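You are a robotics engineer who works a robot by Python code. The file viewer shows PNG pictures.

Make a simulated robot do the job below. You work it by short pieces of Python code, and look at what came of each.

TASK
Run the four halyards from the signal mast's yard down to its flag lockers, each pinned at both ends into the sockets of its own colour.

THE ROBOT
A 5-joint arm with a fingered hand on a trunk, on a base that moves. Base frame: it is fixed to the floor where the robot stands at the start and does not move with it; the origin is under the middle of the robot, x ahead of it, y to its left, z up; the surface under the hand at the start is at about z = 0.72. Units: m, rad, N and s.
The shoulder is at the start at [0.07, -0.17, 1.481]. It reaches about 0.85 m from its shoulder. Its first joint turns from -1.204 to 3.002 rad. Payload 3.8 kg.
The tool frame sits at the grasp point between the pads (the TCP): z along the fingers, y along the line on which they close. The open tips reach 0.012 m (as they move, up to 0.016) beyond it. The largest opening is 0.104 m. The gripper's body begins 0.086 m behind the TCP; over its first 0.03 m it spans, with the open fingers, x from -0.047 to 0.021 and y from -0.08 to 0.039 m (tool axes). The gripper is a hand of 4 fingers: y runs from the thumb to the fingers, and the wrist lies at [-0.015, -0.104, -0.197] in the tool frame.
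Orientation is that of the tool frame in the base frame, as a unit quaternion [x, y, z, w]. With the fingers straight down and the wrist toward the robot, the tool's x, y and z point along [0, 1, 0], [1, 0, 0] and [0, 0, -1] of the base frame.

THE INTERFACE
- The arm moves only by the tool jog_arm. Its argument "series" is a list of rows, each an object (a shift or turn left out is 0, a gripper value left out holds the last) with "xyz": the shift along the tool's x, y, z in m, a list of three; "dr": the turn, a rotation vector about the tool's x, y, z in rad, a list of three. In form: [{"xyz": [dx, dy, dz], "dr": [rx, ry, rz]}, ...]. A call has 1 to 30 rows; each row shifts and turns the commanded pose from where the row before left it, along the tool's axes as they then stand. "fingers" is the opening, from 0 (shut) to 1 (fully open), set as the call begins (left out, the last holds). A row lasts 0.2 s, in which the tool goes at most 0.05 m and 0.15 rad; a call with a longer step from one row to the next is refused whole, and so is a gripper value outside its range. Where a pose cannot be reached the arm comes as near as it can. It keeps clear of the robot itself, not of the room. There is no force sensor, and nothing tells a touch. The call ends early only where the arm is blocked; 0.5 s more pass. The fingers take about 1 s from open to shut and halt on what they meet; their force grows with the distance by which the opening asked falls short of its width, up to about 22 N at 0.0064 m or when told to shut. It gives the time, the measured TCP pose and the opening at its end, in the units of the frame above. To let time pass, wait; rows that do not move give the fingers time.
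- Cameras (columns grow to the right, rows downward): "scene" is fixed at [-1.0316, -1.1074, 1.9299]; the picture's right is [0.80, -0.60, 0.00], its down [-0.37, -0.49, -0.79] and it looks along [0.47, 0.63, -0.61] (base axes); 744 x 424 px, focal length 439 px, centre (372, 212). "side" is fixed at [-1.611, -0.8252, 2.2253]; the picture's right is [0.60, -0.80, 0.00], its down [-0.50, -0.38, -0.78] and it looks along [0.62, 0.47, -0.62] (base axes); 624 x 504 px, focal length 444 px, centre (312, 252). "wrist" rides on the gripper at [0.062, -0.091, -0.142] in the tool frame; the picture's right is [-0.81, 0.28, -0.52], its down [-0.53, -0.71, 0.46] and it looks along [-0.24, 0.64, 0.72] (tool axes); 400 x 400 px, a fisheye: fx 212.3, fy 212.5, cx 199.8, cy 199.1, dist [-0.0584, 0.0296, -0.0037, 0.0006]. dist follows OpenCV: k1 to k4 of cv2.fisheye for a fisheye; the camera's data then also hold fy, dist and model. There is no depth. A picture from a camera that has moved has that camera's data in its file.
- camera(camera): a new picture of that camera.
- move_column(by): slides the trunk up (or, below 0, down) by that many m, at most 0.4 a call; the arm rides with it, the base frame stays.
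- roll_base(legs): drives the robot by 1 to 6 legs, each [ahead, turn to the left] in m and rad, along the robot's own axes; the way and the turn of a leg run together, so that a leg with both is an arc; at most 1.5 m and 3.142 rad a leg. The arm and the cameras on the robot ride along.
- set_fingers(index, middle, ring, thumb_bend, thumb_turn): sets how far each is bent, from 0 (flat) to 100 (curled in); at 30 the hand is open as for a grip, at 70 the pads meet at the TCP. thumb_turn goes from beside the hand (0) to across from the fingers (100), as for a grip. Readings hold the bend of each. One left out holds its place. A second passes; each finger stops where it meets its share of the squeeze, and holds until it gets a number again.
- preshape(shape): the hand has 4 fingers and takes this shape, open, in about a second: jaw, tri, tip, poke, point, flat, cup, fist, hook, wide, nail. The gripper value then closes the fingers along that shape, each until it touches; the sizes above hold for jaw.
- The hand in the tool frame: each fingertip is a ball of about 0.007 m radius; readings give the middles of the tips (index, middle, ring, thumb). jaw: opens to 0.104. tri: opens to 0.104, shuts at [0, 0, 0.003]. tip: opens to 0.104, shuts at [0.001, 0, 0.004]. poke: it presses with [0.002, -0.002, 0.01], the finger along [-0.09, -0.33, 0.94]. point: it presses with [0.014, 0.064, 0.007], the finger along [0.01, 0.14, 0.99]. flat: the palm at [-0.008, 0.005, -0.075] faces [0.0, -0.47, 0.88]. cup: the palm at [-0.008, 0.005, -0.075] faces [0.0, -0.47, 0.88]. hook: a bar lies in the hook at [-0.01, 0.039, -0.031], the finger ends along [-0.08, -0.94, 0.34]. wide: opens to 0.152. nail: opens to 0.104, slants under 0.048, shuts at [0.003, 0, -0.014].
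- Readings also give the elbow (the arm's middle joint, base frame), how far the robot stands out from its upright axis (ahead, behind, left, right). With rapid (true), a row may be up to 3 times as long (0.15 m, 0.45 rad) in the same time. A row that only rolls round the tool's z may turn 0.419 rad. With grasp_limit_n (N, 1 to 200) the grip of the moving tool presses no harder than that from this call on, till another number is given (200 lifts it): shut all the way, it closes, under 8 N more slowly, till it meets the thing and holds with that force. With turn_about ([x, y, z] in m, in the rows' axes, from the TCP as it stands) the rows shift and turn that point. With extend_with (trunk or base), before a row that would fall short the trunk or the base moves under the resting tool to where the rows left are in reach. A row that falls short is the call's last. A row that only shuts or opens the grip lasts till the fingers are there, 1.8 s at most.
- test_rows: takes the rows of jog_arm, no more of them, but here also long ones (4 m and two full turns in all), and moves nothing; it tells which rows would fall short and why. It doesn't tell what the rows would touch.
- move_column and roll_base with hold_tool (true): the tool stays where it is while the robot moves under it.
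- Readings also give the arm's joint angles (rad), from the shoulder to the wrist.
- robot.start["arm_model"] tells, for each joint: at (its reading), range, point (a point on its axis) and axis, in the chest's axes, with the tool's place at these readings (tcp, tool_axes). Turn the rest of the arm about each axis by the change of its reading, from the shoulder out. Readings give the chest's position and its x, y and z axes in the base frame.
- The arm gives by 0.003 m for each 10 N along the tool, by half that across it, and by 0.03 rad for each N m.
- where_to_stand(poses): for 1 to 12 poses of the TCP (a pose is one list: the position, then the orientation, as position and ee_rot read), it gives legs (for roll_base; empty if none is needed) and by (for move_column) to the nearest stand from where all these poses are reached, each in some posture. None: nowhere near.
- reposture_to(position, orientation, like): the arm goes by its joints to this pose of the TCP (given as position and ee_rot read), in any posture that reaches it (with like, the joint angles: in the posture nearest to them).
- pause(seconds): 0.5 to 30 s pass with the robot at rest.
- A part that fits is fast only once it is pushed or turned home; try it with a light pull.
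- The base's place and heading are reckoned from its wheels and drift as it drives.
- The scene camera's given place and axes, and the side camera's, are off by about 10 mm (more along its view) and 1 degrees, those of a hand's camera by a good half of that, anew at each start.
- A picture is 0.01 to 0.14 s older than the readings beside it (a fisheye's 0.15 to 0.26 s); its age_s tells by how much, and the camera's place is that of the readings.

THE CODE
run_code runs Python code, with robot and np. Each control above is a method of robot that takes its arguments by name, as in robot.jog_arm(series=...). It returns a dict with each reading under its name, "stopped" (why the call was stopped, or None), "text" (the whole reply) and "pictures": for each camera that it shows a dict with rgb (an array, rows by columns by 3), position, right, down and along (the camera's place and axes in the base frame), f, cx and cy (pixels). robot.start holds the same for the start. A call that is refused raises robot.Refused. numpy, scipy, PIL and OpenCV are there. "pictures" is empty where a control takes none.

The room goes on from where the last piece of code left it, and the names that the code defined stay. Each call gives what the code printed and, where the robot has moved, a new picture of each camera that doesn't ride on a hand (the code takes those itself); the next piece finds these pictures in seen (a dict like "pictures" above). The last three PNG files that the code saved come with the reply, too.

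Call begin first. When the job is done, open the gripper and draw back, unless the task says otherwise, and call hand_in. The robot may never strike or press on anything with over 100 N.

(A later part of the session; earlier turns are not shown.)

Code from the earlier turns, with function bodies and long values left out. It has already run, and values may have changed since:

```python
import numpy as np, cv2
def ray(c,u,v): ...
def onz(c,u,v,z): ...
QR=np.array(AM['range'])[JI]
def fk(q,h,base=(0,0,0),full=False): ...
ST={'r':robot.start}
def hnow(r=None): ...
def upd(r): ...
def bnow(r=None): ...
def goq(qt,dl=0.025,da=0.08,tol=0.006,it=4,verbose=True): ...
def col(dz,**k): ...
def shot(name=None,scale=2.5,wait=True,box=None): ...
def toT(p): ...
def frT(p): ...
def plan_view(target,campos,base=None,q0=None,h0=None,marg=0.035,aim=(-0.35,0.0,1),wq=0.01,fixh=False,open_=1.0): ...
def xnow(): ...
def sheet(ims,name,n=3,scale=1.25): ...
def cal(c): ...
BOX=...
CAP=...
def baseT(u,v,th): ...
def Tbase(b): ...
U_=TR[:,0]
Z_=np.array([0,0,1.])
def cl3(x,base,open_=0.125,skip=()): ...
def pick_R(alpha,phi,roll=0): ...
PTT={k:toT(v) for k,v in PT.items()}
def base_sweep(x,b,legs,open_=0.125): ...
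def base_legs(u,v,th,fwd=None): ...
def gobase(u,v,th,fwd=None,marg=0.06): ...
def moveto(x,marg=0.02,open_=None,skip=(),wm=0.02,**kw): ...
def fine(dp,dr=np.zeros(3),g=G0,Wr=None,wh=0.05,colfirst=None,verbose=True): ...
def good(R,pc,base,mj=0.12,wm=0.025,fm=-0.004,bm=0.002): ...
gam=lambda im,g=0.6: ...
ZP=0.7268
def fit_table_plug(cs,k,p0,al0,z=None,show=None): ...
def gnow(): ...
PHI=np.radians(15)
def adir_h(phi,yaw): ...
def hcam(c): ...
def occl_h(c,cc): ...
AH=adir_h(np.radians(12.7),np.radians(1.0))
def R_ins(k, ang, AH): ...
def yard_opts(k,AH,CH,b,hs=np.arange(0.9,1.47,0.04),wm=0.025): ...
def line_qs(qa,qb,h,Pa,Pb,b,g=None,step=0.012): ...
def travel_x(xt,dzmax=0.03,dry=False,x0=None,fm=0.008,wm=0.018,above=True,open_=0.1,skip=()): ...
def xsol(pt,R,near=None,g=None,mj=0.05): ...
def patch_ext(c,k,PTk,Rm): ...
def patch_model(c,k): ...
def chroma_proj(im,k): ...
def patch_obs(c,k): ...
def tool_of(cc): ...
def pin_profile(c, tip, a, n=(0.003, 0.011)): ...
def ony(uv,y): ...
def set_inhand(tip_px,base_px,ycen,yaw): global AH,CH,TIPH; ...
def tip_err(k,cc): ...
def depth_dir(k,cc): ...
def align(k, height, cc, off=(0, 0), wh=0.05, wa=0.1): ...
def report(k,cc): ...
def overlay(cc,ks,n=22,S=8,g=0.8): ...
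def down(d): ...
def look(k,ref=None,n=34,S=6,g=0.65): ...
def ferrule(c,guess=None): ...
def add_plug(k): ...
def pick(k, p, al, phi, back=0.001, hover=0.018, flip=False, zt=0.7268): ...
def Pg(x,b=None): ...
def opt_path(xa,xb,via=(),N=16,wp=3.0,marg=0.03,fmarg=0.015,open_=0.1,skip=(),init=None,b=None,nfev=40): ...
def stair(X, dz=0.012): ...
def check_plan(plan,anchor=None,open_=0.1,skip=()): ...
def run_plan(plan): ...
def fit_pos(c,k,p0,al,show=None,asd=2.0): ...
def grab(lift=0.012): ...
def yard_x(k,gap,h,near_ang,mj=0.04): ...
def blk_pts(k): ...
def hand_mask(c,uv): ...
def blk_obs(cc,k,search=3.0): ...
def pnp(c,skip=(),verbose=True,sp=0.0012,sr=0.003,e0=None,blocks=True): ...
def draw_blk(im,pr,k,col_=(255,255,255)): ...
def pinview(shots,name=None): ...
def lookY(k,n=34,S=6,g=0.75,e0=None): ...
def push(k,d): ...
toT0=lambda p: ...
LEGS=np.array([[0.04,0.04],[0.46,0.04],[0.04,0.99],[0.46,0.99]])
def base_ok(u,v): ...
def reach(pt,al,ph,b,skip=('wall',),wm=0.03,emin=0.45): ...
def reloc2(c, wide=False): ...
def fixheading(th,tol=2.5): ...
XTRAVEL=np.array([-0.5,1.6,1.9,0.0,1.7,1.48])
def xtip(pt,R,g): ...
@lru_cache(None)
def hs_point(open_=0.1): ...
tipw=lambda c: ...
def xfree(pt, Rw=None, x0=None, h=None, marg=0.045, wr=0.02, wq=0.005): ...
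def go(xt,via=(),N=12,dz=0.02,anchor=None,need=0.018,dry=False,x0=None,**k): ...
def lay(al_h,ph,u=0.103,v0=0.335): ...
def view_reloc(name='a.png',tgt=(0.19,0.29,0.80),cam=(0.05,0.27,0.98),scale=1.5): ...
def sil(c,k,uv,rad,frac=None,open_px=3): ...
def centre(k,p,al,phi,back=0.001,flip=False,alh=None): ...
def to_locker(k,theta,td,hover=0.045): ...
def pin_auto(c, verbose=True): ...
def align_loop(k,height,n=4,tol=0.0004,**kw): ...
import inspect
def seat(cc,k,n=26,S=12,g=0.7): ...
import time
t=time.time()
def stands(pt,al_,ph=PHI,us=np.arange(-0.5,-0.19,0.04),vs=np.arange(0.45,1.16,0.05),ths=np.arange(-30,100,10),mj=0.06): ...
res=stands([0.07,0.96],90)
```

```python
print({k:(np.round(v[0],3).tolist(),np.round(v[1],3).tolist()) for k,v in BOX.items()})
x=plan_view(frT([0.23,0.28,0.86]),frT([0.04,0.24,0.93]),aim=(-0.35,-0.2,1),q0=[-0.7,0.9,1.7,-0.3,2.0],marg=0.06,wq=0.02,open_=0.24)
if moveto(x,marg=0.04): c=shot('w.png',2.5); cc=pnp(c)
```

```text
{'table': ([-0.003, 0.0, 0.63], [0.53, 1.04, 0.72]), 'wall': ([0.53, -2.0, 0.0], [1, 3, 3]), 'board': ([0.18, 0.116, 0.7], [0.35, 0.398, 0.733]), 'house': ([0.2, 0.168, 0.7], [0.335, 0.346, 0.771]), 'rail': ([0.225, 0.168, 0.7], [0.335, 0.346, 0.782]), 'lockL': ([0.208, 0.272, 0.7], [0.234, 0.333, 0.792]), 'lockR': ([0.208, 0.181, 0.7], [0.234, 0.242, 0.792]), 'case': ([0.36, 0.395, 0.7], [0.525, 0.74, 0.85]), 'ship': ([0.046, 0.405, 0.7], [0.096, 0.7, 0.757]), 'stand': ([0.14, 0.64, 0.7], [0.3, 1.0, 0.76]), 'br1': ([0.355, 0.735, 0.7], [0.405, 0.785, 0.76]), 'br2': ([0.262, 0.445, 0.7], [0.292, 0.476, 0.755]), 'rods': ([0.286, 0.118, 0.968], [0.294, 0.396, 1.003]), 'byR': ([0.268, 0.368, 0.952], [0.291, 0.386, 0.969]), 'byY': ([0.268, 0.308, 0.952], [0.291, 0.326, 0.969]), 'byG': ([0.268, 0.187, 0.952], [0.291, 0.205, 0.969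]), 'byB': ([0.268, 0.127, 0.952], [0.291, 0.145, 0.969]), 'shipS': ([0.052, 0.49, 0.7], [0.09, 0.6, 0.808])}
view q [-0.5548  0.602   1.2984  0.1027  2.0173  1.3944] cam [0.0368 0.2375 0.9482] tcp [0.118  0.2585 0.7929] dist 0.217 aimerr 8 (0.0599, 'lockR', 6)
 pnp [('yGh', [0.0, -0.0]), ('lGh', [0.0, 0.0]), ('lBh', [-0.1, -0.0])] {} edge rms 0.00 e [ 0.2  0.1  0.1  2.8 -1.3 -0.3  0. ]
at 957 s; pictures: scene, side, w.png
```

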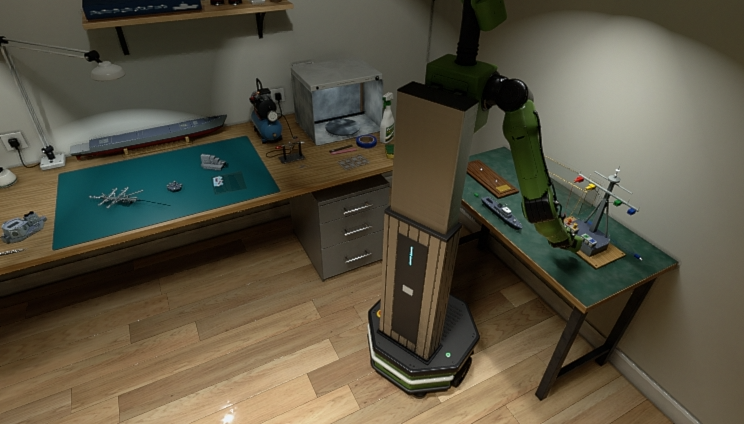

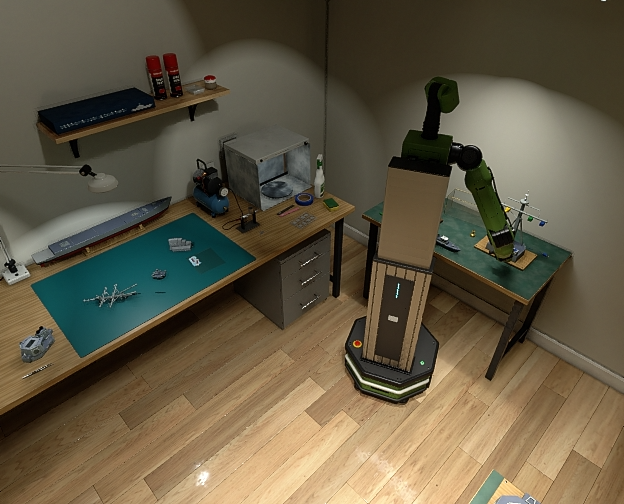

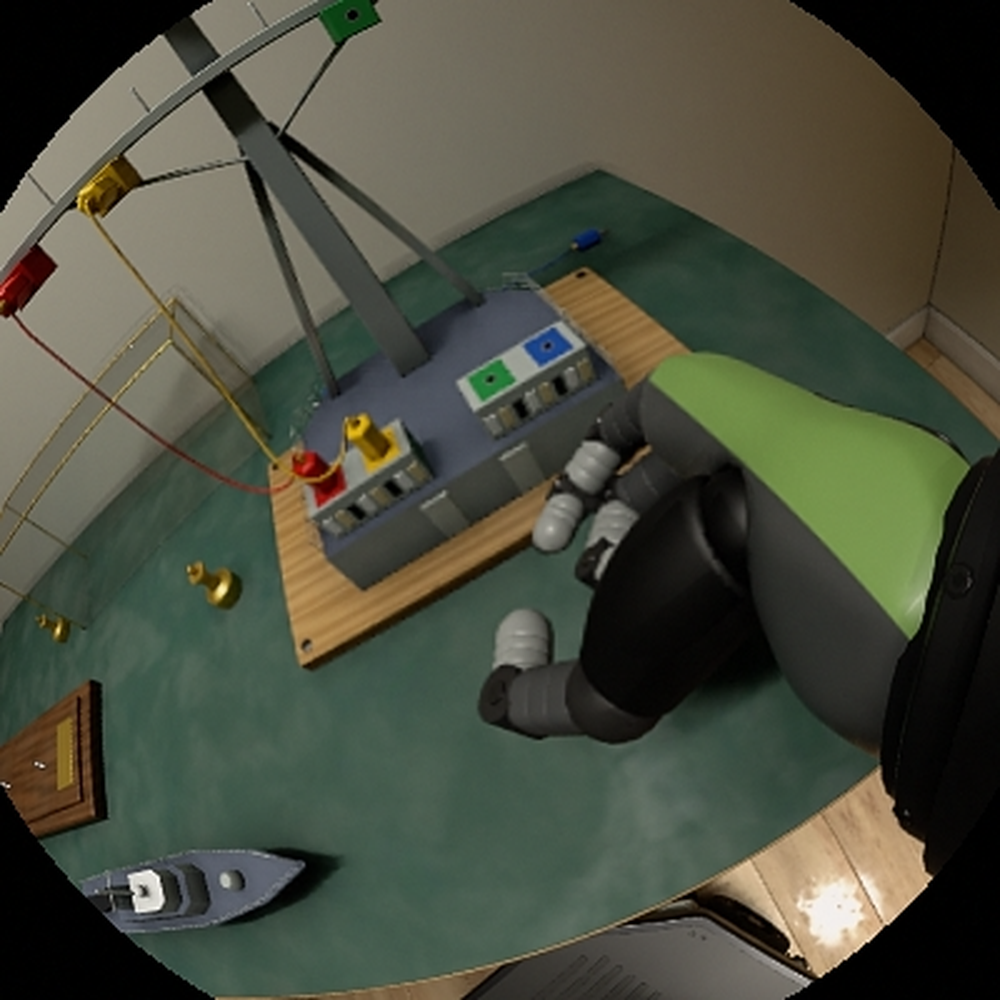

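```python
AHn=np.array([np.cos(np.radians(12)),0,np.sin(np.radians(12))]); CHn=np.array([0.0025,-0.0022,-0.008])
def capp(k):
    p=PTT[k]; a=np.array([-1,0,0]) if k[0]=='y' else np.array([0,0,1]); return (p+a*0.006,p+a*0.02,0.0068)
for k,other in (('yG','yB'),('yB','yG'),('yB',None)):
    if other: CAP['tmp']=capp(other)
    print(k,'with',other)
    for (u,v,th) in [(-0.33,0.495,25),(-0.33,0.43,25),(-0.33,0.37,25),(-0.33,0.31,25),(-0.33,0.25,25),(-0.36,0.37,15),(-0.36,0.31,15)]:
        o=yard_opts(k,AHn,CHn,baseT(u,v,th))
        print('  ',u,v,th,[(t[0],t[1],round(t[2][5],2),round(t[3][0]*1000),round(t[3][1]*1000)) for t in o[:6]])
    CAP.pop('tmp',None)
```

```text
yG with yB
   -0.33 0.495 25 [(np.float64(5.0), 104, np.float64(1.18), 1, 4), (np.float64(10.4), 161, np.float64(1.14), 4, 19)]
   -0.33 0.43 25 [(np.float64(10.7), 157, np.float64(1.14), 1, 19)]
   -0.33 0.37 25 [(np.float64(6.6), 108, np.float64(1.18), -2, 5), (np.float64(7.4), 165, np.float64(1.14), 4, 19)]
   -0.33 0.31 25 [(np.float64(7.6), 168, np.float64(1.1), 4, 19)]
   -0.33 0.25 25 [(np.float64(9.8), 103, np.float64(1.1), 1, 4), (np.float64(98.1), 156, np.float64(0.98), 1, 20)]
   -0.36 0.37 15 []
   -0.36 0.31 15 []
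yB with yG
   -0.33 0.495 25 [(np.float64(3.4), 78, np.float64(1.26), 4, 19), (np.float64(3.6), 86, np.float64(1.22), 4, 19), (np.float64(3.9), 94, np.float64(1.18), 4, 19), (np.float64(4.6), 101, np.float64(1.14), 4, 18), (np.float64(6.2), 109, np.float64(1.1), 4, 18), (np.float64(13.9), 120, np.float64(1.06), 4, 18)]
   -0.33 0.43 25 [(np.float64(3.9), 75, np.float64(1.3), 4, 19), (np.float64(4.0), 85, np.float64(1.26), 4, 19), (np.float64(4.3), 95, np.float64(1.22), 4, 19), (np.float64(5.1), 104, np.float64(1.18), 4, 18), (np.float64(7.5), 116, np.float64(1.14), 4, 18), (np.float64(10.4), 160, np.float64(1.14), 4, 19)]
   -0.33 0.37 25 [(np.float64(4.5), 76, np.float64(1.3), 4, 19), (np.float64(4.6), 87, np.float64(1.26), 4, 19), (np.float64(5.0), 98, np.float64(1.22), 4, 19), (np.float64(6.1), 109, np.float64(1.18), 4, 18), (np.float64(10.7), 125, np.float64(1.14), 4, 18), (np.float64(10.7), 157, np.float64(1.14), 4, 19)]
   -0.33 0.31 25 [(np.float64(4.1), 13, np.float64(1.42), 4, 18), (np.float64(4.2), 15, np.float64(1.46), 4, 18), (np.float64(5.0), 72, np.float64(1.3), 4, 19), (np.float64(5.3), 84, np.float64(1.26), 4, 19), (np.float64(5.7), 96, np.float64(1.22), 4, 19), (np.float64(6.6), 108, np.float64(1.18), 4, 18)]
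   -0.33 0.25 25 [(np.float64(4.1), 19, np.float64(1.42), 4, 18), (np.float64(4.2), 21, np.float64(1.46), 4, 18), (np.float64(4.7), 64, np.float64(1.3), 4, 19), (np.float64(5.6), 75, np.float64(1.26), 4, 19), (np.float64(6.4), 87, np.float64(1.22), 4, 19), (np.float64(7.1), 99, np.float64(1.18), 4, 18)]
   -0.36 0.37 15 [(np.float64(3.8), 60, np.float64(1.26), 4, 19), (np.float64(4.2), 66, np.float64(1.22), 4, 19), (np.float64(4.6), 72, np.float64(1.18), 4, 19), (np.float64(4.7), 16, np.float64(1.34), 4, 18), (np.float64(4.8), 17, np.float64(1.38), 4, 18), (np.float64(4.9), 77, np.float64(1.14), 4, 19)]
   -0.36 0.31 15 [(np.float64(3.8), 56, np.float64(1.26), 4, 19), (np.float64(3.9), 61, np.float64(1.22), 4, 19), (np.float64(4.4), 67, np.float64(1.18), 4, 19), (np.float64(4.8), 22, np.float64(1.38), 4, 18), (np.float64(4.9), 72, np.float64(1.14), 4, 19), (np.float64(5.0), 23, np.float64(1.42), 4, 18)]
yB with None
   -0.33 0.495 25 [(np.float64(3.4), 78, np.float64(1.26), 4, 19), (np.float64(3.6), 86, np.float64(1.22), 4, 19), (np.float64(3.9), 94, np.float64(1.18), 4, 19), (np.float64(4.6), 101, np.float64(1.14), 4, 18), (np.float64(6.2), 109, np.float64(1.1), 4, 18), (np.float64(13.9), 120, np.float64(1.06), 4, 18)]
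   -0.33 0.43 25 [(np.float64(3.9), 75, np.float64(1.3), 4, 19), (np.float64(4.0), 85, np.float64(1.26), 4, 19), (np.float64(4.3), 95, np.float64(1.22), 4, 19), (np.float64(5.1), 104, np.float64(1.18), 4, 18), (np.float64(7.5), 116, np.float64(1.14), 4, 18), (np.float64(10.4), 160, np.float64(1.14), 4, 19)]
   -0.33 0.37 25 [(np.float64(4.5), 76, np.float64(1.3), 4, 19), (np.float64(4.6), 87, np.float64(1.26), 4, 19), (np.float64(5.0), 98, np.float64(1.22), 4, 19), (np.float64(6.1), 109, np.float64(1.18), 4, 18), (np.float64(10.7), 125, np.float64(1.14), 4, 18), (np.float64(10.7), 157, np.float64(1.14), 4, 19)]
   -0.33 0.31 25 [(np.float64(4.1), 13, np.float64(1.42), 4, 18), (np.float64(4.2), 15, np.float64(1.46), 4, 18), (np.float64(5.0), 72, np.float64(1.3), 4, 19), (np.float64(5.3), 84, np.float64(1.26), 4, 19), (np.float64(5.7), 96, np.float64(1.22), 4, 19), (np.float64(6.6), 108, np.float64(1.18), 4, 18)]
   -0.33 0.25 25 [(np.float64(4.1), 19, np.float64(1.42), 4, 18), (np.float64(4.2), 21, np.float64(1.46), 4, 18), (np.float64(4.7), 64, np.float64(1.3), 4, 19), (np.float64(5.6), 75, np.float64(1.26), 4, 19), (np.float64(6.4), 87, np.float64(1.22), 4, 19), (np.float64(7.1), 99, np.float64(1.18), 4, 18)]
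   -0.36 0.37 15 [(np.float64(3.8), 60, np.float64(1.26), 4, 19), (np.float64(4.2), 66, np.float64(1.22), 4, 19), (np.float64(4.6), 72, np.float64(1.18), 4, 19), (np.float64(4.7), 16, np.float64(1.34), 4, 18), (np.float64(4.8), 17, np.float64(1.38), 4, 18), (np.float64(4.9), 77, np.float64(1.14), 4, 19)]
   -0.36 0.31 15 [(np.float64(3.8), 56, np.float64(1.26), 4, 19), (np.float64(3.9), 61, np.float64(1.22), 4, 19), (np.float64(4.4), 67, np.float64(1.18), 4, 19), (np.float64(4.8), 22, np.float64(1.38), 4, 18), (np.float64(4.9), 72, np.float64(1.14), 4, 19), (np.float64(5.0), 23, np.float64(1.42), 4, 18)]
at 957 s; pictures: none, as the robot has not moved
```

```python
print(moveto(XTRAVEL,marg=0.04)); print(toT(Pg(xnow())))
for f in (None,True,False): print(f,np.round(base_legs(-0.40,0.62,90,f),2).tolist(),base_sweep(xnow(),bnow(),base_legs(-0.40,0.62,90,f)))
print({k:v for k,v in ST['r'].items() if k not in ('pictures','text')})
```

```text
goq: [('out of reach, approached as far as the arm can', "row 4 (row 4: the arm can't take that pose from this posture; short by 0.023 m and 0.07 rad)")] None
  goq: [('out of reach, approached as far as the arm can', "row 6 (row 6: the arm can't take that pose from this posture; short by 0.011 m and 0.035 rad)")] None
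True
[0.2734 0.3817 1.2232]
None [[0.0, 1.65], [0.14, 0.0], [0.0, -0.51]] (0.1572, 'top', 12)
True [[0.0, 1.65], [0.14, 0.0], [0.0, -0.51]] (0.1572, 'top', 12)
False [[0.0, -1.49], [-0.14, 0.0], [0.0, 2.63]] (0.1171, 'top', 1)
{'stopped': None, 'clock': 966.2, 'position': [0.5535, -0.399, 1.2112], 'ee_rot': [0.509, 0.826, 0.243, 0.003], 'width': 0.0251, 'shape': 'nail', 'bend': [71.0, 93.0, 95.0, 50.0, 100.0], 'fingertips': [[0.0019, 0.0201, -0.0151], [-0.0082, -0.0026, -0.0478], [-0.025, -0.0065, -0.0568], [0.0025, -0.0197, -0.0147]], 'joint angles': [-0.499, 1.597, 0.0, 1.901, 0.0, -0.003, 1.698], 'elbow': [0.2065, -0.655, 1.4737], 'trunk travel left (down, up)': [-0.931, 0.009], 'robot x, y, heading': [-0.029, -0.1948, 0.278], 'stands out': [0.548, 0.272, 0.309, 0.571], 'chest position': [-0.029, -0.1953, 1.4784], 'chest axes': [[0.9612, 0.276, -0.0001], [-0.276, 0.9612, 0.0004], [0.0002, -0.0003, 1.0]]}
at 966 s; pictures: scene, side
```

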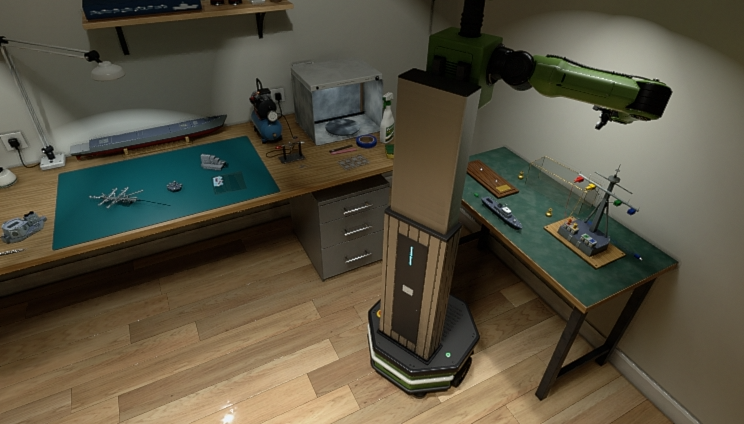

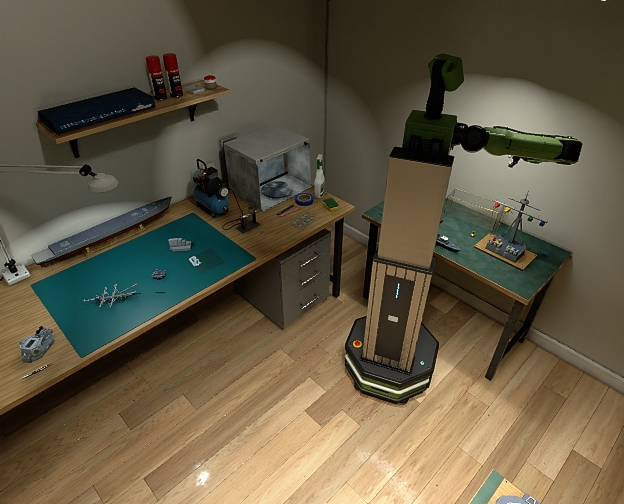

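```python
print(toT(onz(seen['scene'],385,171,0.75)), toT(onz(seen['scene'],325,280,0.0)), toT(onz(seen['scene'],300,194,0.75)))
gobase(-0.40,0.62,90)
```

```text
[-0.2533  1.0485  0.7501] [-0.5738  1.1829  0.0001] [-0.6982  1.0597  0.7501]
legs [[0.0, 1.648], [0.143, 0.0], [0.0, -0.514]] (0.1572, 'top', 12)
base [-0.4056  0.6215 90.5962] None
at 973 s; pictures: scene, side
```

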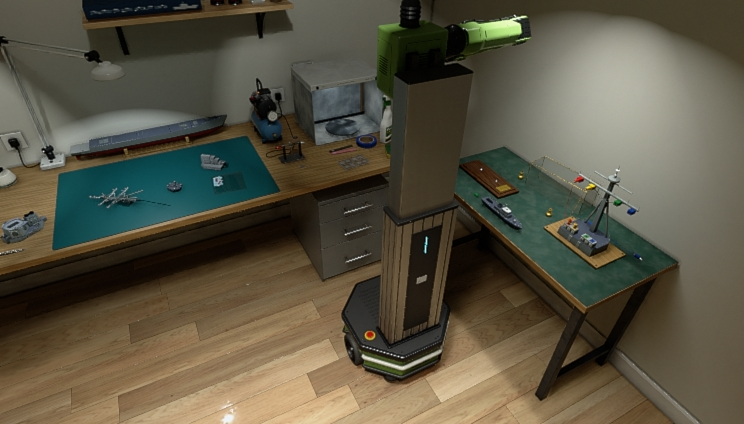

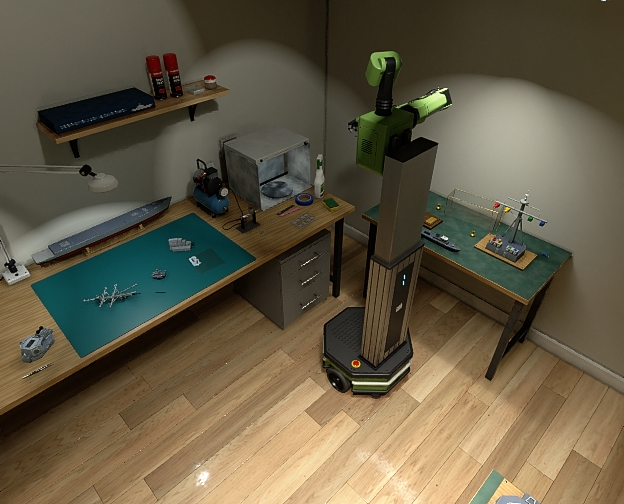

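```python
def tri2(p1,p2):
    o1,d1=ray(seen['scene'],*p1); o2,d2=ray(seen['side'],*p2); t=np.linalg.lstsq(np.c_[d1,-d2],o2-o1,rcond=None)[0]; return toT((o1+t[0]*d1+o2+t[1]*d2)/2)
print('corner',toT(onz(seen['side'],354,207,0.75)),'bottle top',tri2((389,94),(320,156)),'tape',tri2((366,140),(304,199)),'booth',tri2((382,75),(310,138)))
BOX['desk']=([-2.0,1.03,0.0],[-0.08,1.9,0.80]); BOX['deskstuff']=([-0.6,1.12,0.0],[-0.05,1.9,1.10])
x=plan_view(frT([0.08,0.84,0.72]),frT([0.0,0.84,0.97]),aim=(-0.35,-0.3,1),q0=[-0.3,0.75,1.9,-1.4,1.9],marg=0.06,wq=0.02,open_=0.24)
xs=good(pick_R(90,PHI),frT([0.07,0.96,0.729]),bnow(),mj=0.04,bm=-0.005,wm=0.015); print(xs)
```

```text
corner [-0.0106  1.1076  0.7501] bottle top [-0.0521  1.3689  1.0033] tape [-0.1995  1.3559  0.7701] booth [-0.0346  1.4762  1.0733]
view q [-0.3721  0.6438  1.3543 -1.1992  0.47    1.4869] cam [-0.0152  0.8378  0.9631] tcp [0.1291 0.79   0.8732] dist 0.261 aimerr 8 (0.1019, 'stand', 4)
[array([-0.413 ,  0.7676,  1.8312, -1.3152,  2.0275,  1.2203])]
at 973 s; pictures: none, as the robot has not moved
```

```python
BOX['desk']=([-2.0,1.04,0.0],[0.03,1.9,0.79]); BOX['deskstuff']=([-0.6,1.22,0.0],[0.1,1.9,1.10])
print(cl3(xs[0],bnow(),0.24))
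x=xs[0]+[0,0,0,0,0,0.14]
if moveto(x,marg=0.05): c=shot('w.png',2.5)
```

```text
(np.float64(0.001733478955539442), np.float64(0.012272660639894304), np.float64(0.06777109907317327), np.float64(0.2276099548107718))
at 981 s; pictures: scene, side, w.png
```

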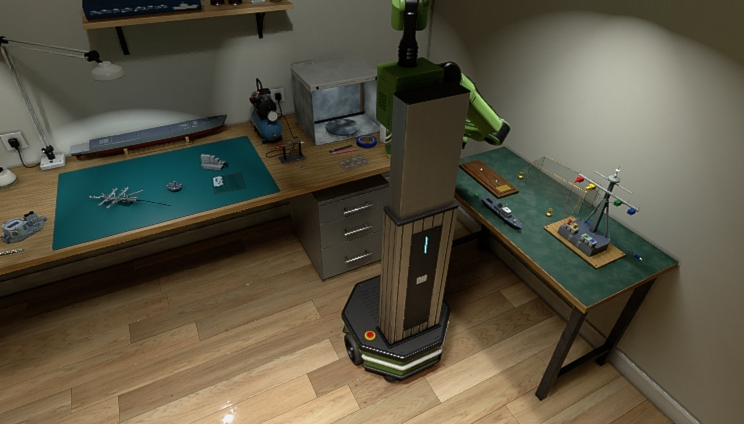

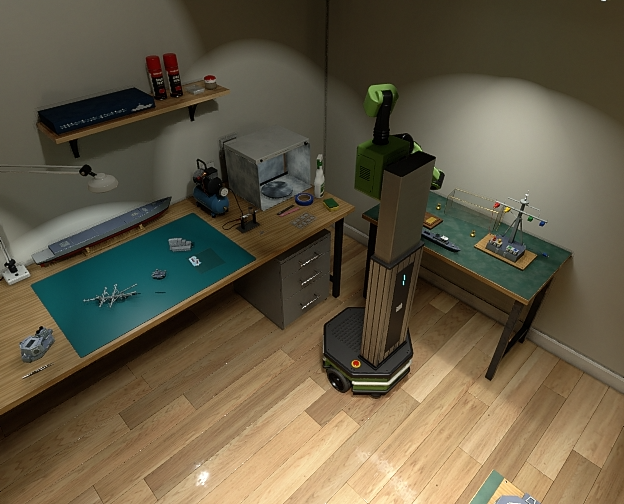

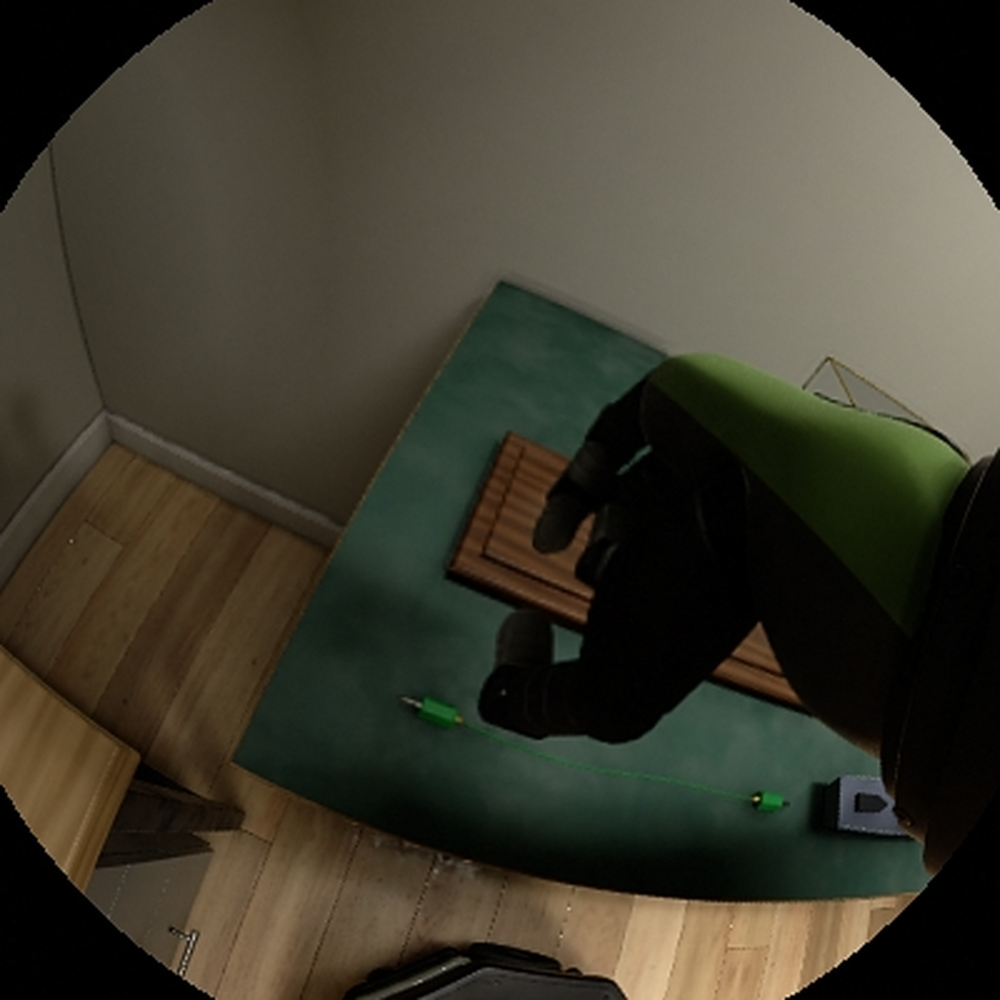

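```python
cc=cal(c)
for n,(a,b,z) in dict(plugB=(438,712,ZP),tipB=(401,699,ZP),plugA=(768,801,ZP),corner=(233,763,0.721),cornerfar=(500,281,0.721),stand1=(446,577,0.721),stand2=(800,712,0.721),stern=(836,800,0.745),desk=(139,755,0.76)).items(): print(n,toT(onz(cc,a/2.5,b/2.5,z)))
p0=onz(cc,438/2.5,712/2.5,ZP); T=[]; p,al=fit_table_plug([cc],'G',p0,90,z=ZP,show=T); sheet(T,'fit.png',1,1.5)
```

```text
plugB [0.0573 0.9603 0.7269]
tipB [0.0563 0.9812 0.7269]
plugA [0.0594 0.7269 0.7269]
corner [-0.016   1.0484  0.7211]
cornerfar [0.5029 1.056  0.7211]
stand1 [0.1407 0.9835 0.7211]
stand2 [0.1378 0.6927 0.7211]
stern [0.0628 0.6717 0.7451]
desk [-0.0376  1.0817  0.7601]
plug [0.0566 0.9618 0.7269] alpha 91.2 res 0.45
at 981 s; pictures: fit.png
```

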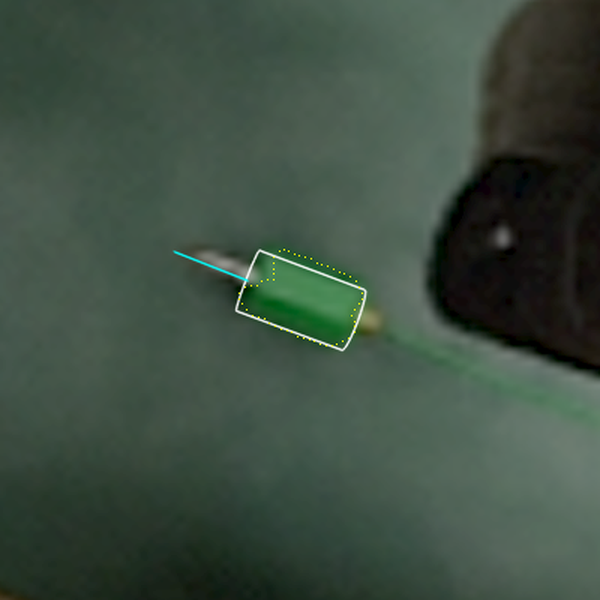

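```python
p=p0.copy(); xg=pick('G',p,90,PHI); print(xg)
T=[]; p,c=centre('G',p,90,PHI,back=0.001); sheet(T,'fit.png',3,1)
```

```text
[-0.4213  0.7709  1.9008 -1.3792  2.0346  1.2072]
plug [0.0568 0.9608 0.7269] alpha 87.6 hand minus plug [ 1.6 -0.8 19. ]
plug [0.0581 0.9605 0.7269] alpha 90.6 hand minus plug [-1.9 -1.2 11.5]
plug [0.0586 0.9613 0.7269] alpha 86.2 hand minus plug [-0.3 -0.4 11.4]
at 988 s; pictures: scene, side, fit.png
```

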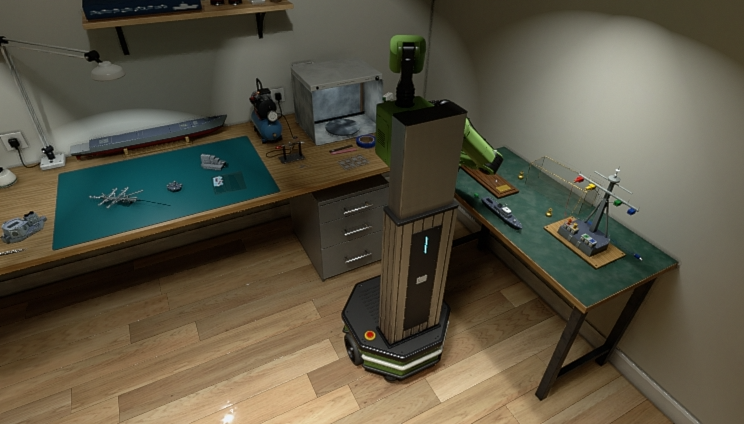

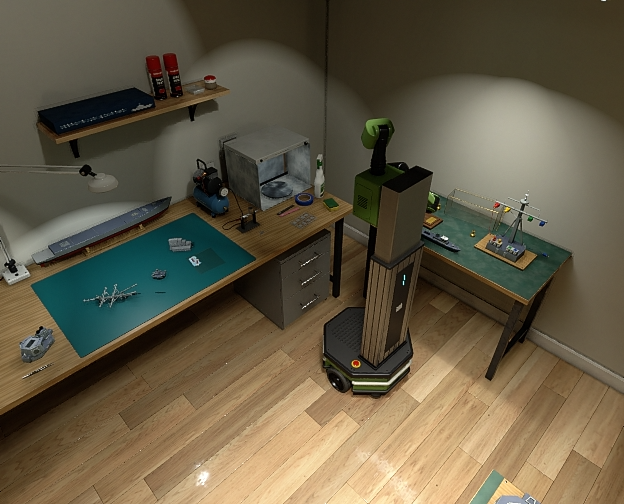

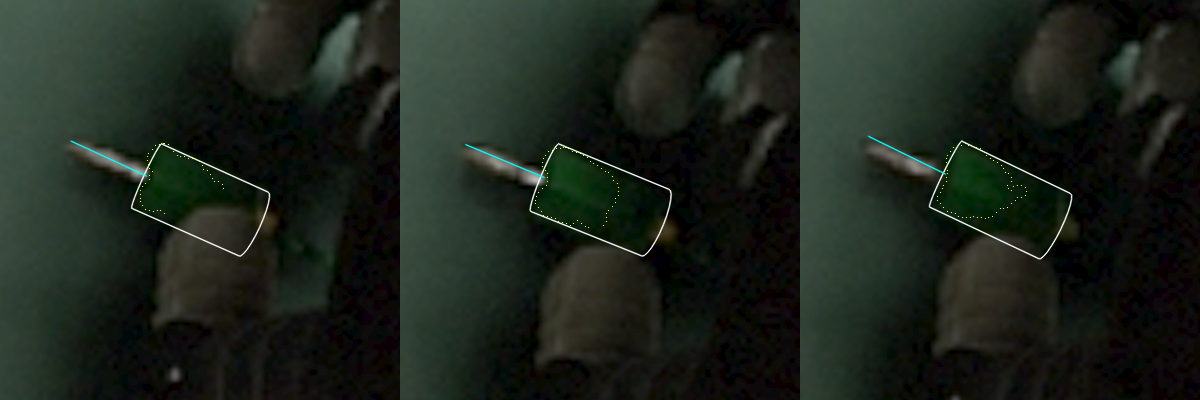

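```python
T=[]; print(grab()); T=[gam(t,0.75) for t in T]; sheet(T,'fit.png',3,1); print(ST['r']['width'])
```

```text
touch w 0.0255 tips [ 0.0017  0.0202 -0.0139  0.0016 -0.0205 -0.0156] g [0.0573 0.9606 0.7274] 0.7279 h 1.208
shut w 0.0095 tips [ 0.0028  0.0094 -0.0139  0.003  -0.0131 -0.0159] g [0.0572 0.9608 0.7271] 0.7272 h 1.2079
up w 0.0055 tips [ 0.0048  0.0092 -0.0134  0.0033 -0.0136 -0.0146] g [0.0579 0.9602 0.7452] 0.7454 h 1.2243
True
0.0055
at 994 s; pictures: scene, side, fit.png
```

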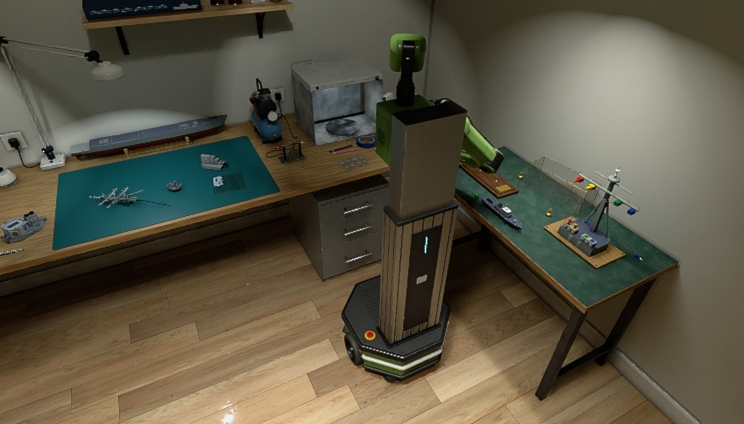

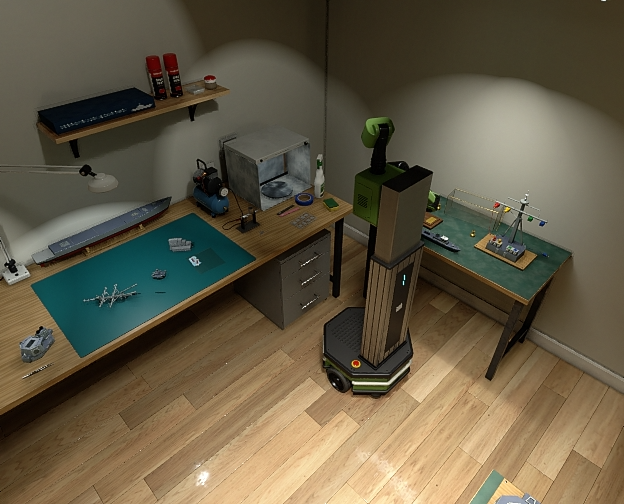

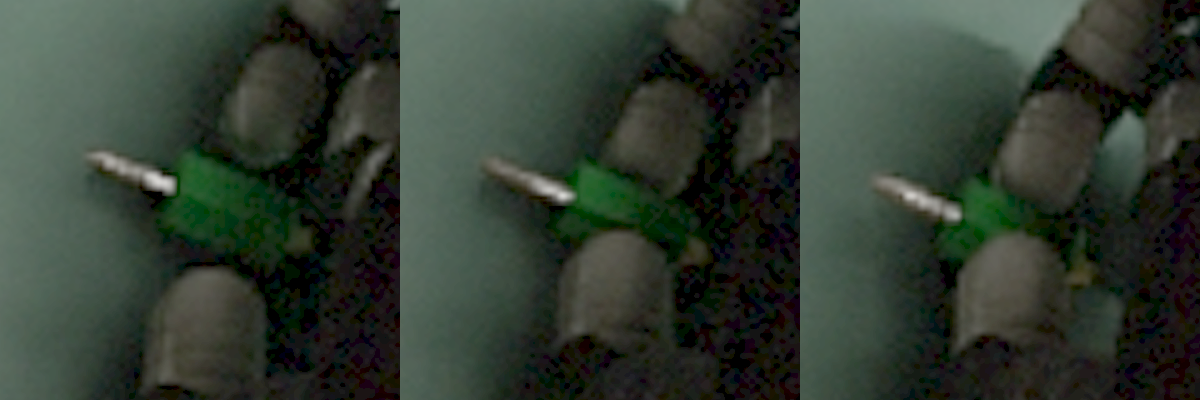

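```python
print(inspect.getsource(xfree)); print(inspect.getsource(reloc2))
col(0.05)
x1=xfree([0.06,0.87,0.93],pick_R(90,PHI),h=hnow()+0.12); print(x1)
x2=xfree([0.06,0.83,1.03],pick_R(90,PHI),x0=x1,h=1.45); print(x2)
ok=go(x1,N=8,dz=0.015) and go(x2,N=8,dz=0.012); print(ok)
c=shot('w.png',2)
```

```text
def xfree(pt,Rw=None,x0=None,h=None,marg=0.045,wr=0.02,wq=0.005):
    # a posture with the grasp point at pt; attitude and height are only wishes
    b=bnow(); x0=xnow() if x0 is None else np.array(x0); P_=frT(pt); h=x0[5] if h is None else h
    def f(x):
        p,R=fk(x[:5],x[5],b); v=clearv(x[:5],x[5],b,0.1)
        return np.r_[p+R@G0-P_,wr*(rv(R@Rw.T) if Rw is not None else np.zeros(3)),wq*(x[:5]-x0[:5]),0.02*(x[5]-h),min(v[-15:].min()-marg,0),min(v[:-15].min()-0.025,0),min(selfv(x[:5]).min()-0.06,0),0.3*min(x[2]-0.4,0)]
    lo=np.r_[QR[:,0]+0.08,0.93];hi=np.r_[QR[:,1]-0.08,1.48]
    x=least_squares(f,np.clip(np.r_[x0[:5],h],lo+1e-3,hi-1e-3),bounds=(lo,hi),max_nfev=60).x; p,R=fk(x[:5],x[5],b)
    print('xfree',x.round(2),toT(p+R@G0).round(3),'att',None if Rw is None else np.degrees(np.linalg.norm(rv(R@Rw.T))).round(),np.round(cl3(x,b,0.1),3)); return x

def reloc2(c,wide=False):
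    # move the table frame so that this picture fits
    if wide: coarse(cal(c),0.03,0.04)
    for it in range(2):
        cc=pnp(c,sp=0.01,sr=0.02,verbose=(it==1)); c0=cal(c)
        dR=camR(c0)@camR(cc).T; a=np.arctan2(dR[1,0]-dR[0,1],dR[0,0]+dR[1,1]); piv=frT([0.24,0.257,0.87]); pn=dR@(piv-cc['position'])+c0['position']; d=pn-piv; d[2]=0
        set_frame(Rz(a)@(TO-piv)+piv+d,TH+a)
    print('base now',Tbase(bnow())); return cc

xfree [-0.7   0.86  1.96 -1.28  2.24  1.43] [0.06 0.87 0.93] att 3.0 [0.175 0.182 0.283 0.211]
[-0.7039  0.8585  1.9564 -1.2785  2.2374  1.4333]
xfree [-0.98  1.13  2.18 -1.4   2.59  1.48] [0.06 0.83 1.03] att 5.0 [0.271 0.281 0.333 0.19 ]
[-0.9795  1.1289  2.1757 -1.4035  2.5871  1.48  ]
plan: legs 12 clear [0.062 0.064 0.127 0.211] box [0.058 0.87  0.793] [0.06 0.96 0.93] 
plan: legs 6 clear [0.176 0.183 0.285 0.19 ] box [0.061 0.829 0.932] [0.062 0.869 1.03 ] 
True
at 1020 s; pictures: scene, side, w.png
```

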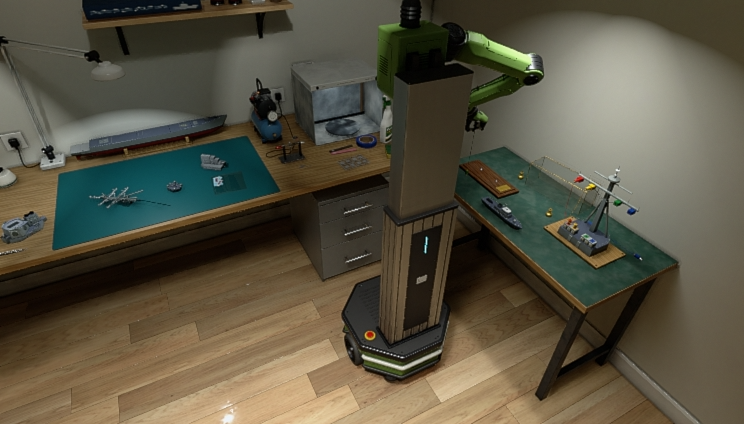

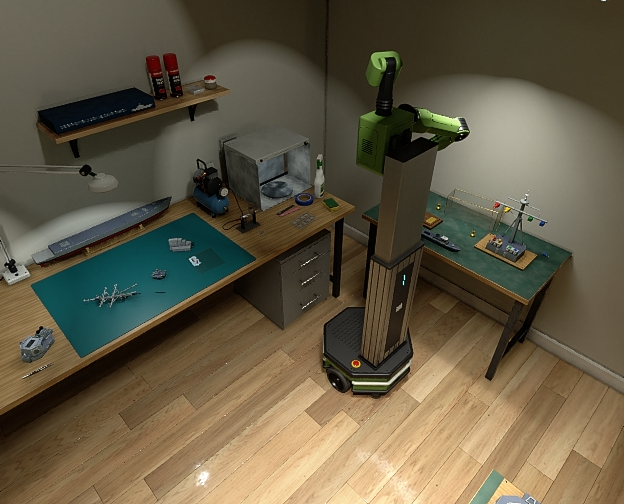

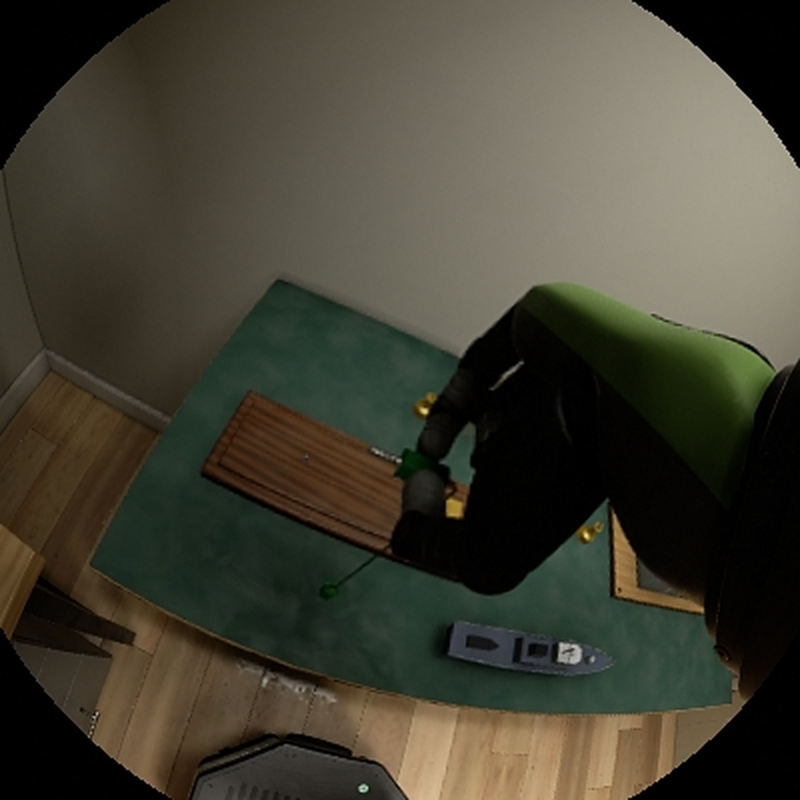

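```python
x3=xfree([0.06,0.86,1.14],None,x0=[-0.6,1.4,2.1,-0.7,2.0,1.48],h=1.48)
print(go(x3,N=10,dz=0.02)); upd(robot.pause(seconds=3))
legs=[[-0.225,0],[0,np.radians(25-90.6)],[0.085,0]]
print(base_sweep(xnow(),bnow(),legs), toT(Pg(xnow())))
c=shot('w.png',2)
```

```text
xfree [-0.94  1.41  2.43 -1.86  1.87  1.48] [0.06 0.86 1.14] att None [0.325 0.334 0.335 0.158]
plan: legs 2 clear [0.272 0.281 0.327 0.158] box [0.06  0.831 1.03 ] [0.06  0.86  1.139] 
True
(0.1575, 'top', 6) [0.0605 0.8605 1.1364]
at 1032 s; pictures: scene, side, w.png
```

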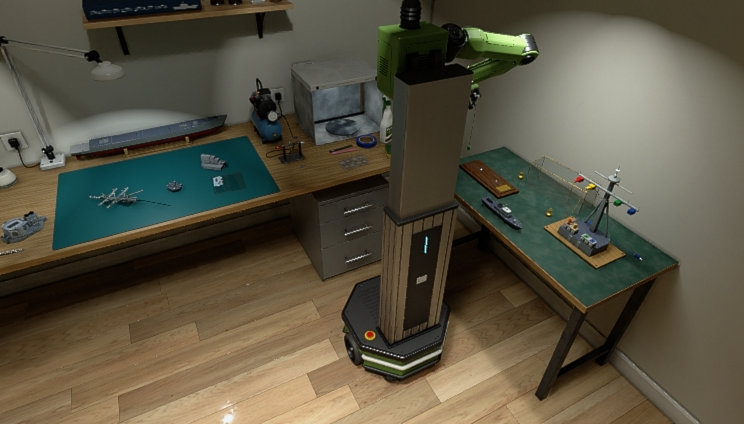

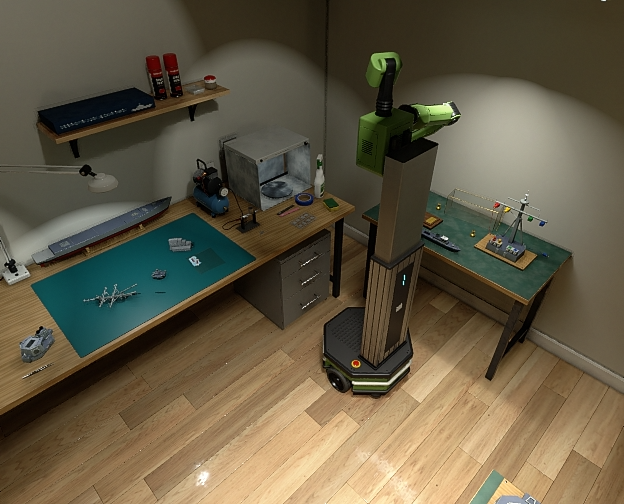

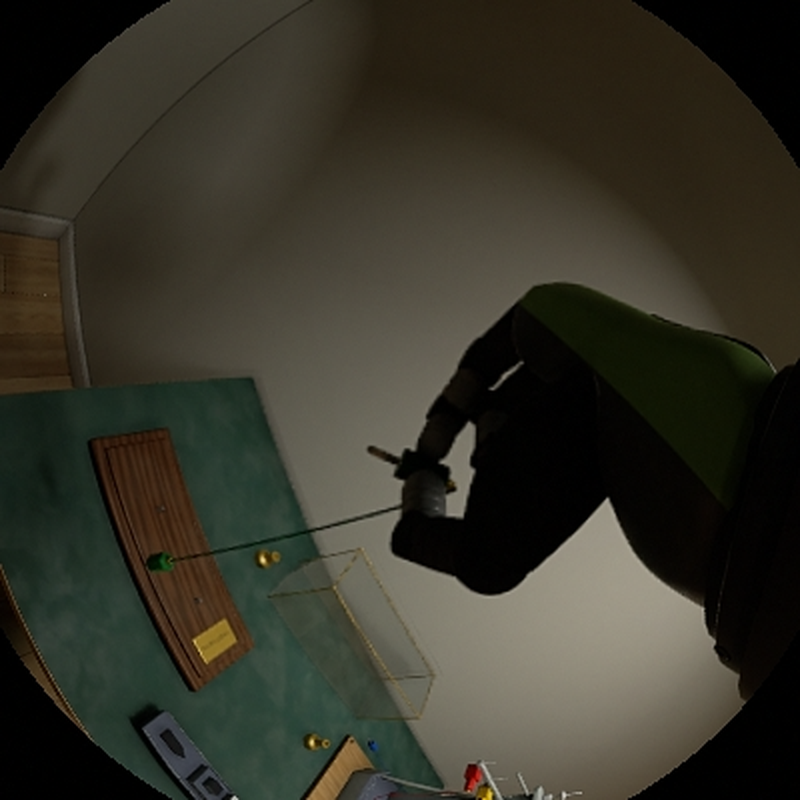

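```python
r=upd(robot.roll_base(legs=[[float(a),float(b)] for a,b in legs])); print(r['stopped'],Tbase(bnow()),gnow()); upd(robot.pause(seconds=4))
c=shot('w.png',2); print(ST['r']['width'])
```

```text
None [-0.3274  0.4278 24.3047] [0.0791 0.0971 1.1363]
0.0055
at 1045 s; pictures: scene, side, w.png
```

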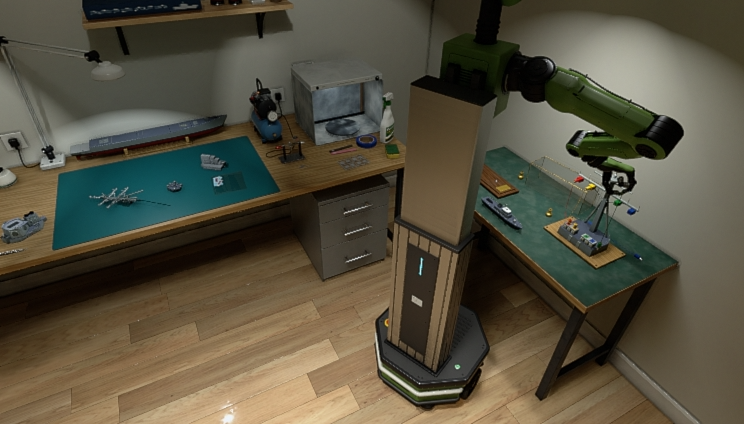

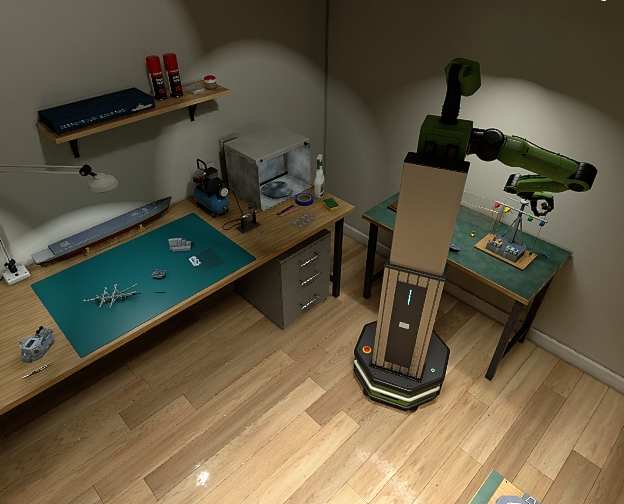

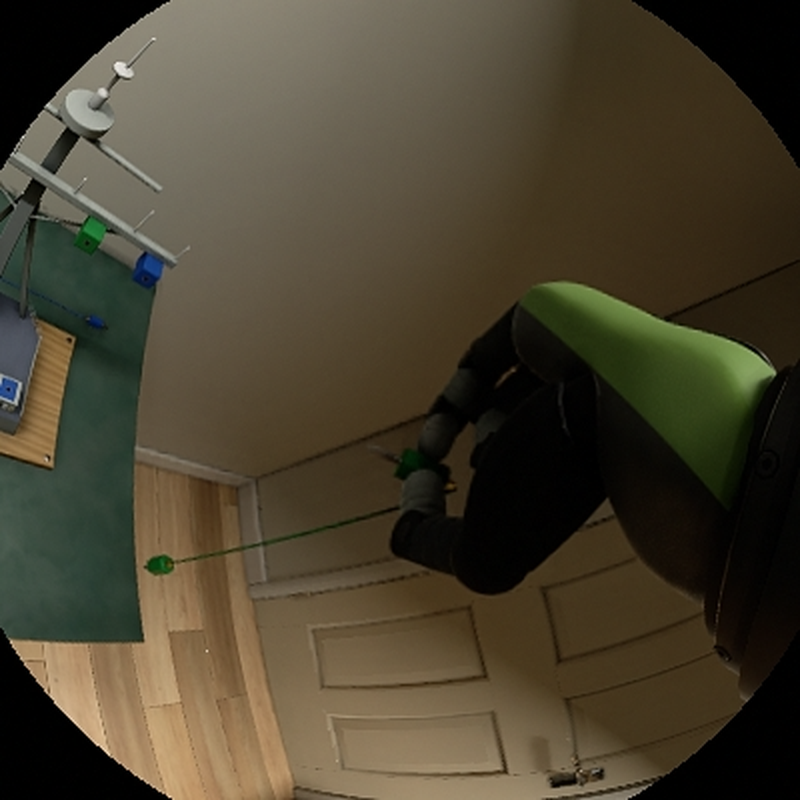

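```python
k='lG'
xc=xfree([0.10,0.30,1.07],R_ins(k,45,AH),x0=[-0.4,1.5,2.3,0.2,-0.3,1.2],wr=0.05)
print(go(xc,via=[[0.09,0.2,1.11]],N=16,dry=True))
```

```text
xfree [-0.85  1.27  1.83  0.81 -0.78  1.42] [0.1  0.3  1.07] att 0.0 [0.152 0.187 0.185 0.206]
plan: legs 4 clear [0.146 0.166 0.188 0.156] box [0.081 0.098 1.044] [0.102 0.3   1.136] 
True
at 1045 s; pictures: none, as the robot has not moved
```

```python
X=opt_path(xnow(),xc,via=[[0.09,0.2,1.11]],N=16)
def gdir(X): return np.array([fk(x[:5],x[5],bnow())[1].T@(-Z_) for x in X])
print(np.c_[gdir(X),X].round(2))
```

```text
[[ 0.43 -0.28  0.86 -0.94  1.41  2.43 -1.86  1.86  1.48]
 [ 0.52 -0.18  0.84 -0.94  1.42  2.44 -1.78  1.69  1.48]
 [ 0.58 -0.08  0.81 -0.94  1.44  2.45 -1.71  1.51  1.48]
 [ 0.62  0.02  0.78 -0.94  1.46  2.45 -1.63  1.34  1.48]
 [ 0.64  0.12  0.76 -0.94  1.47  2.45 -1.54  1.16  1.48]
 [ 0.65  0.21  0.73 -0.94  1.48  2.45 -1.45  0.99  1.48]
 [ 0.64  0.29  0.71 -0.95  1.5   2.45 -1.36  0.82  1.48]
 [ 0.63  0.36  0.69 -0.95  1.51  2.45 -1.27  0.65  1.48]
 [ 0.61  0.42  0.67 -0.96  1.52  2.45 -1.19  0.48  1.48]
 [ 0.59  0.46  0.66 -0.96  1.53  2.45 -1.09  0.31  1.48]
 [ 0.57  0.49  0.66 -0.97  1.53  2.43 -0.98  0.14  1.48]
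 [ 0.56  0.5   0.66 -0.97  1.53  2.4  -0.85 -0.01  1.48]
 [ 0.57  0.48  0.67 -0.98  1.52  2.35 -0.68 -0.16  1.48]
 [ 0.61  0.42  0.67 -0.98  1.5   2.27 -0.44 -0.3   1.48]
 [ 0.68  0.32  0.66 -0.97  1.46  2.16 -0.14 -0.43  1.48]
 [ 0.78  0.21  0.59 -0.96  1.4   2.03  0.18 -0.55  1.48]
 [ 0.89  0.11  0.44 -0.92  1.34  1.92  0.5  -0.67  1.46]
 [ 0.98  0.04  0.21 -0.85  1.27  1.83  0.81 -0.78  1.42]]
at 1045 s; pictures: none, as the robot has not moved
```

```python
pl=stair(X); cm,PP=check_plan(pl); print(run_plan(pl)); goq(xc[:5]); upd(robot.pause(seconds=2))
c=shot('w.png',2); cc=reloc2(c,wide=True); print(gnow())
```

```text
plan: legs 6 clear [0.148 0.166 0.186 0.156] box [0.081 0.098 1.053] [0.102 0.3   1.136] 
True
coarse (np.float64(0.5919375303727973), np.float64(0.030000000000000006), array([0.018, 0.008, 0.   ]))
 pnp [] {} edge rms 0.00 e [0. 0. 0. 0. 0. 0. 0.]
base now [-0.3366  0.435  22.5858]
[0.0852 0.2937 1.0712]
at 1074 s; pictures: scene, side, w.png
```

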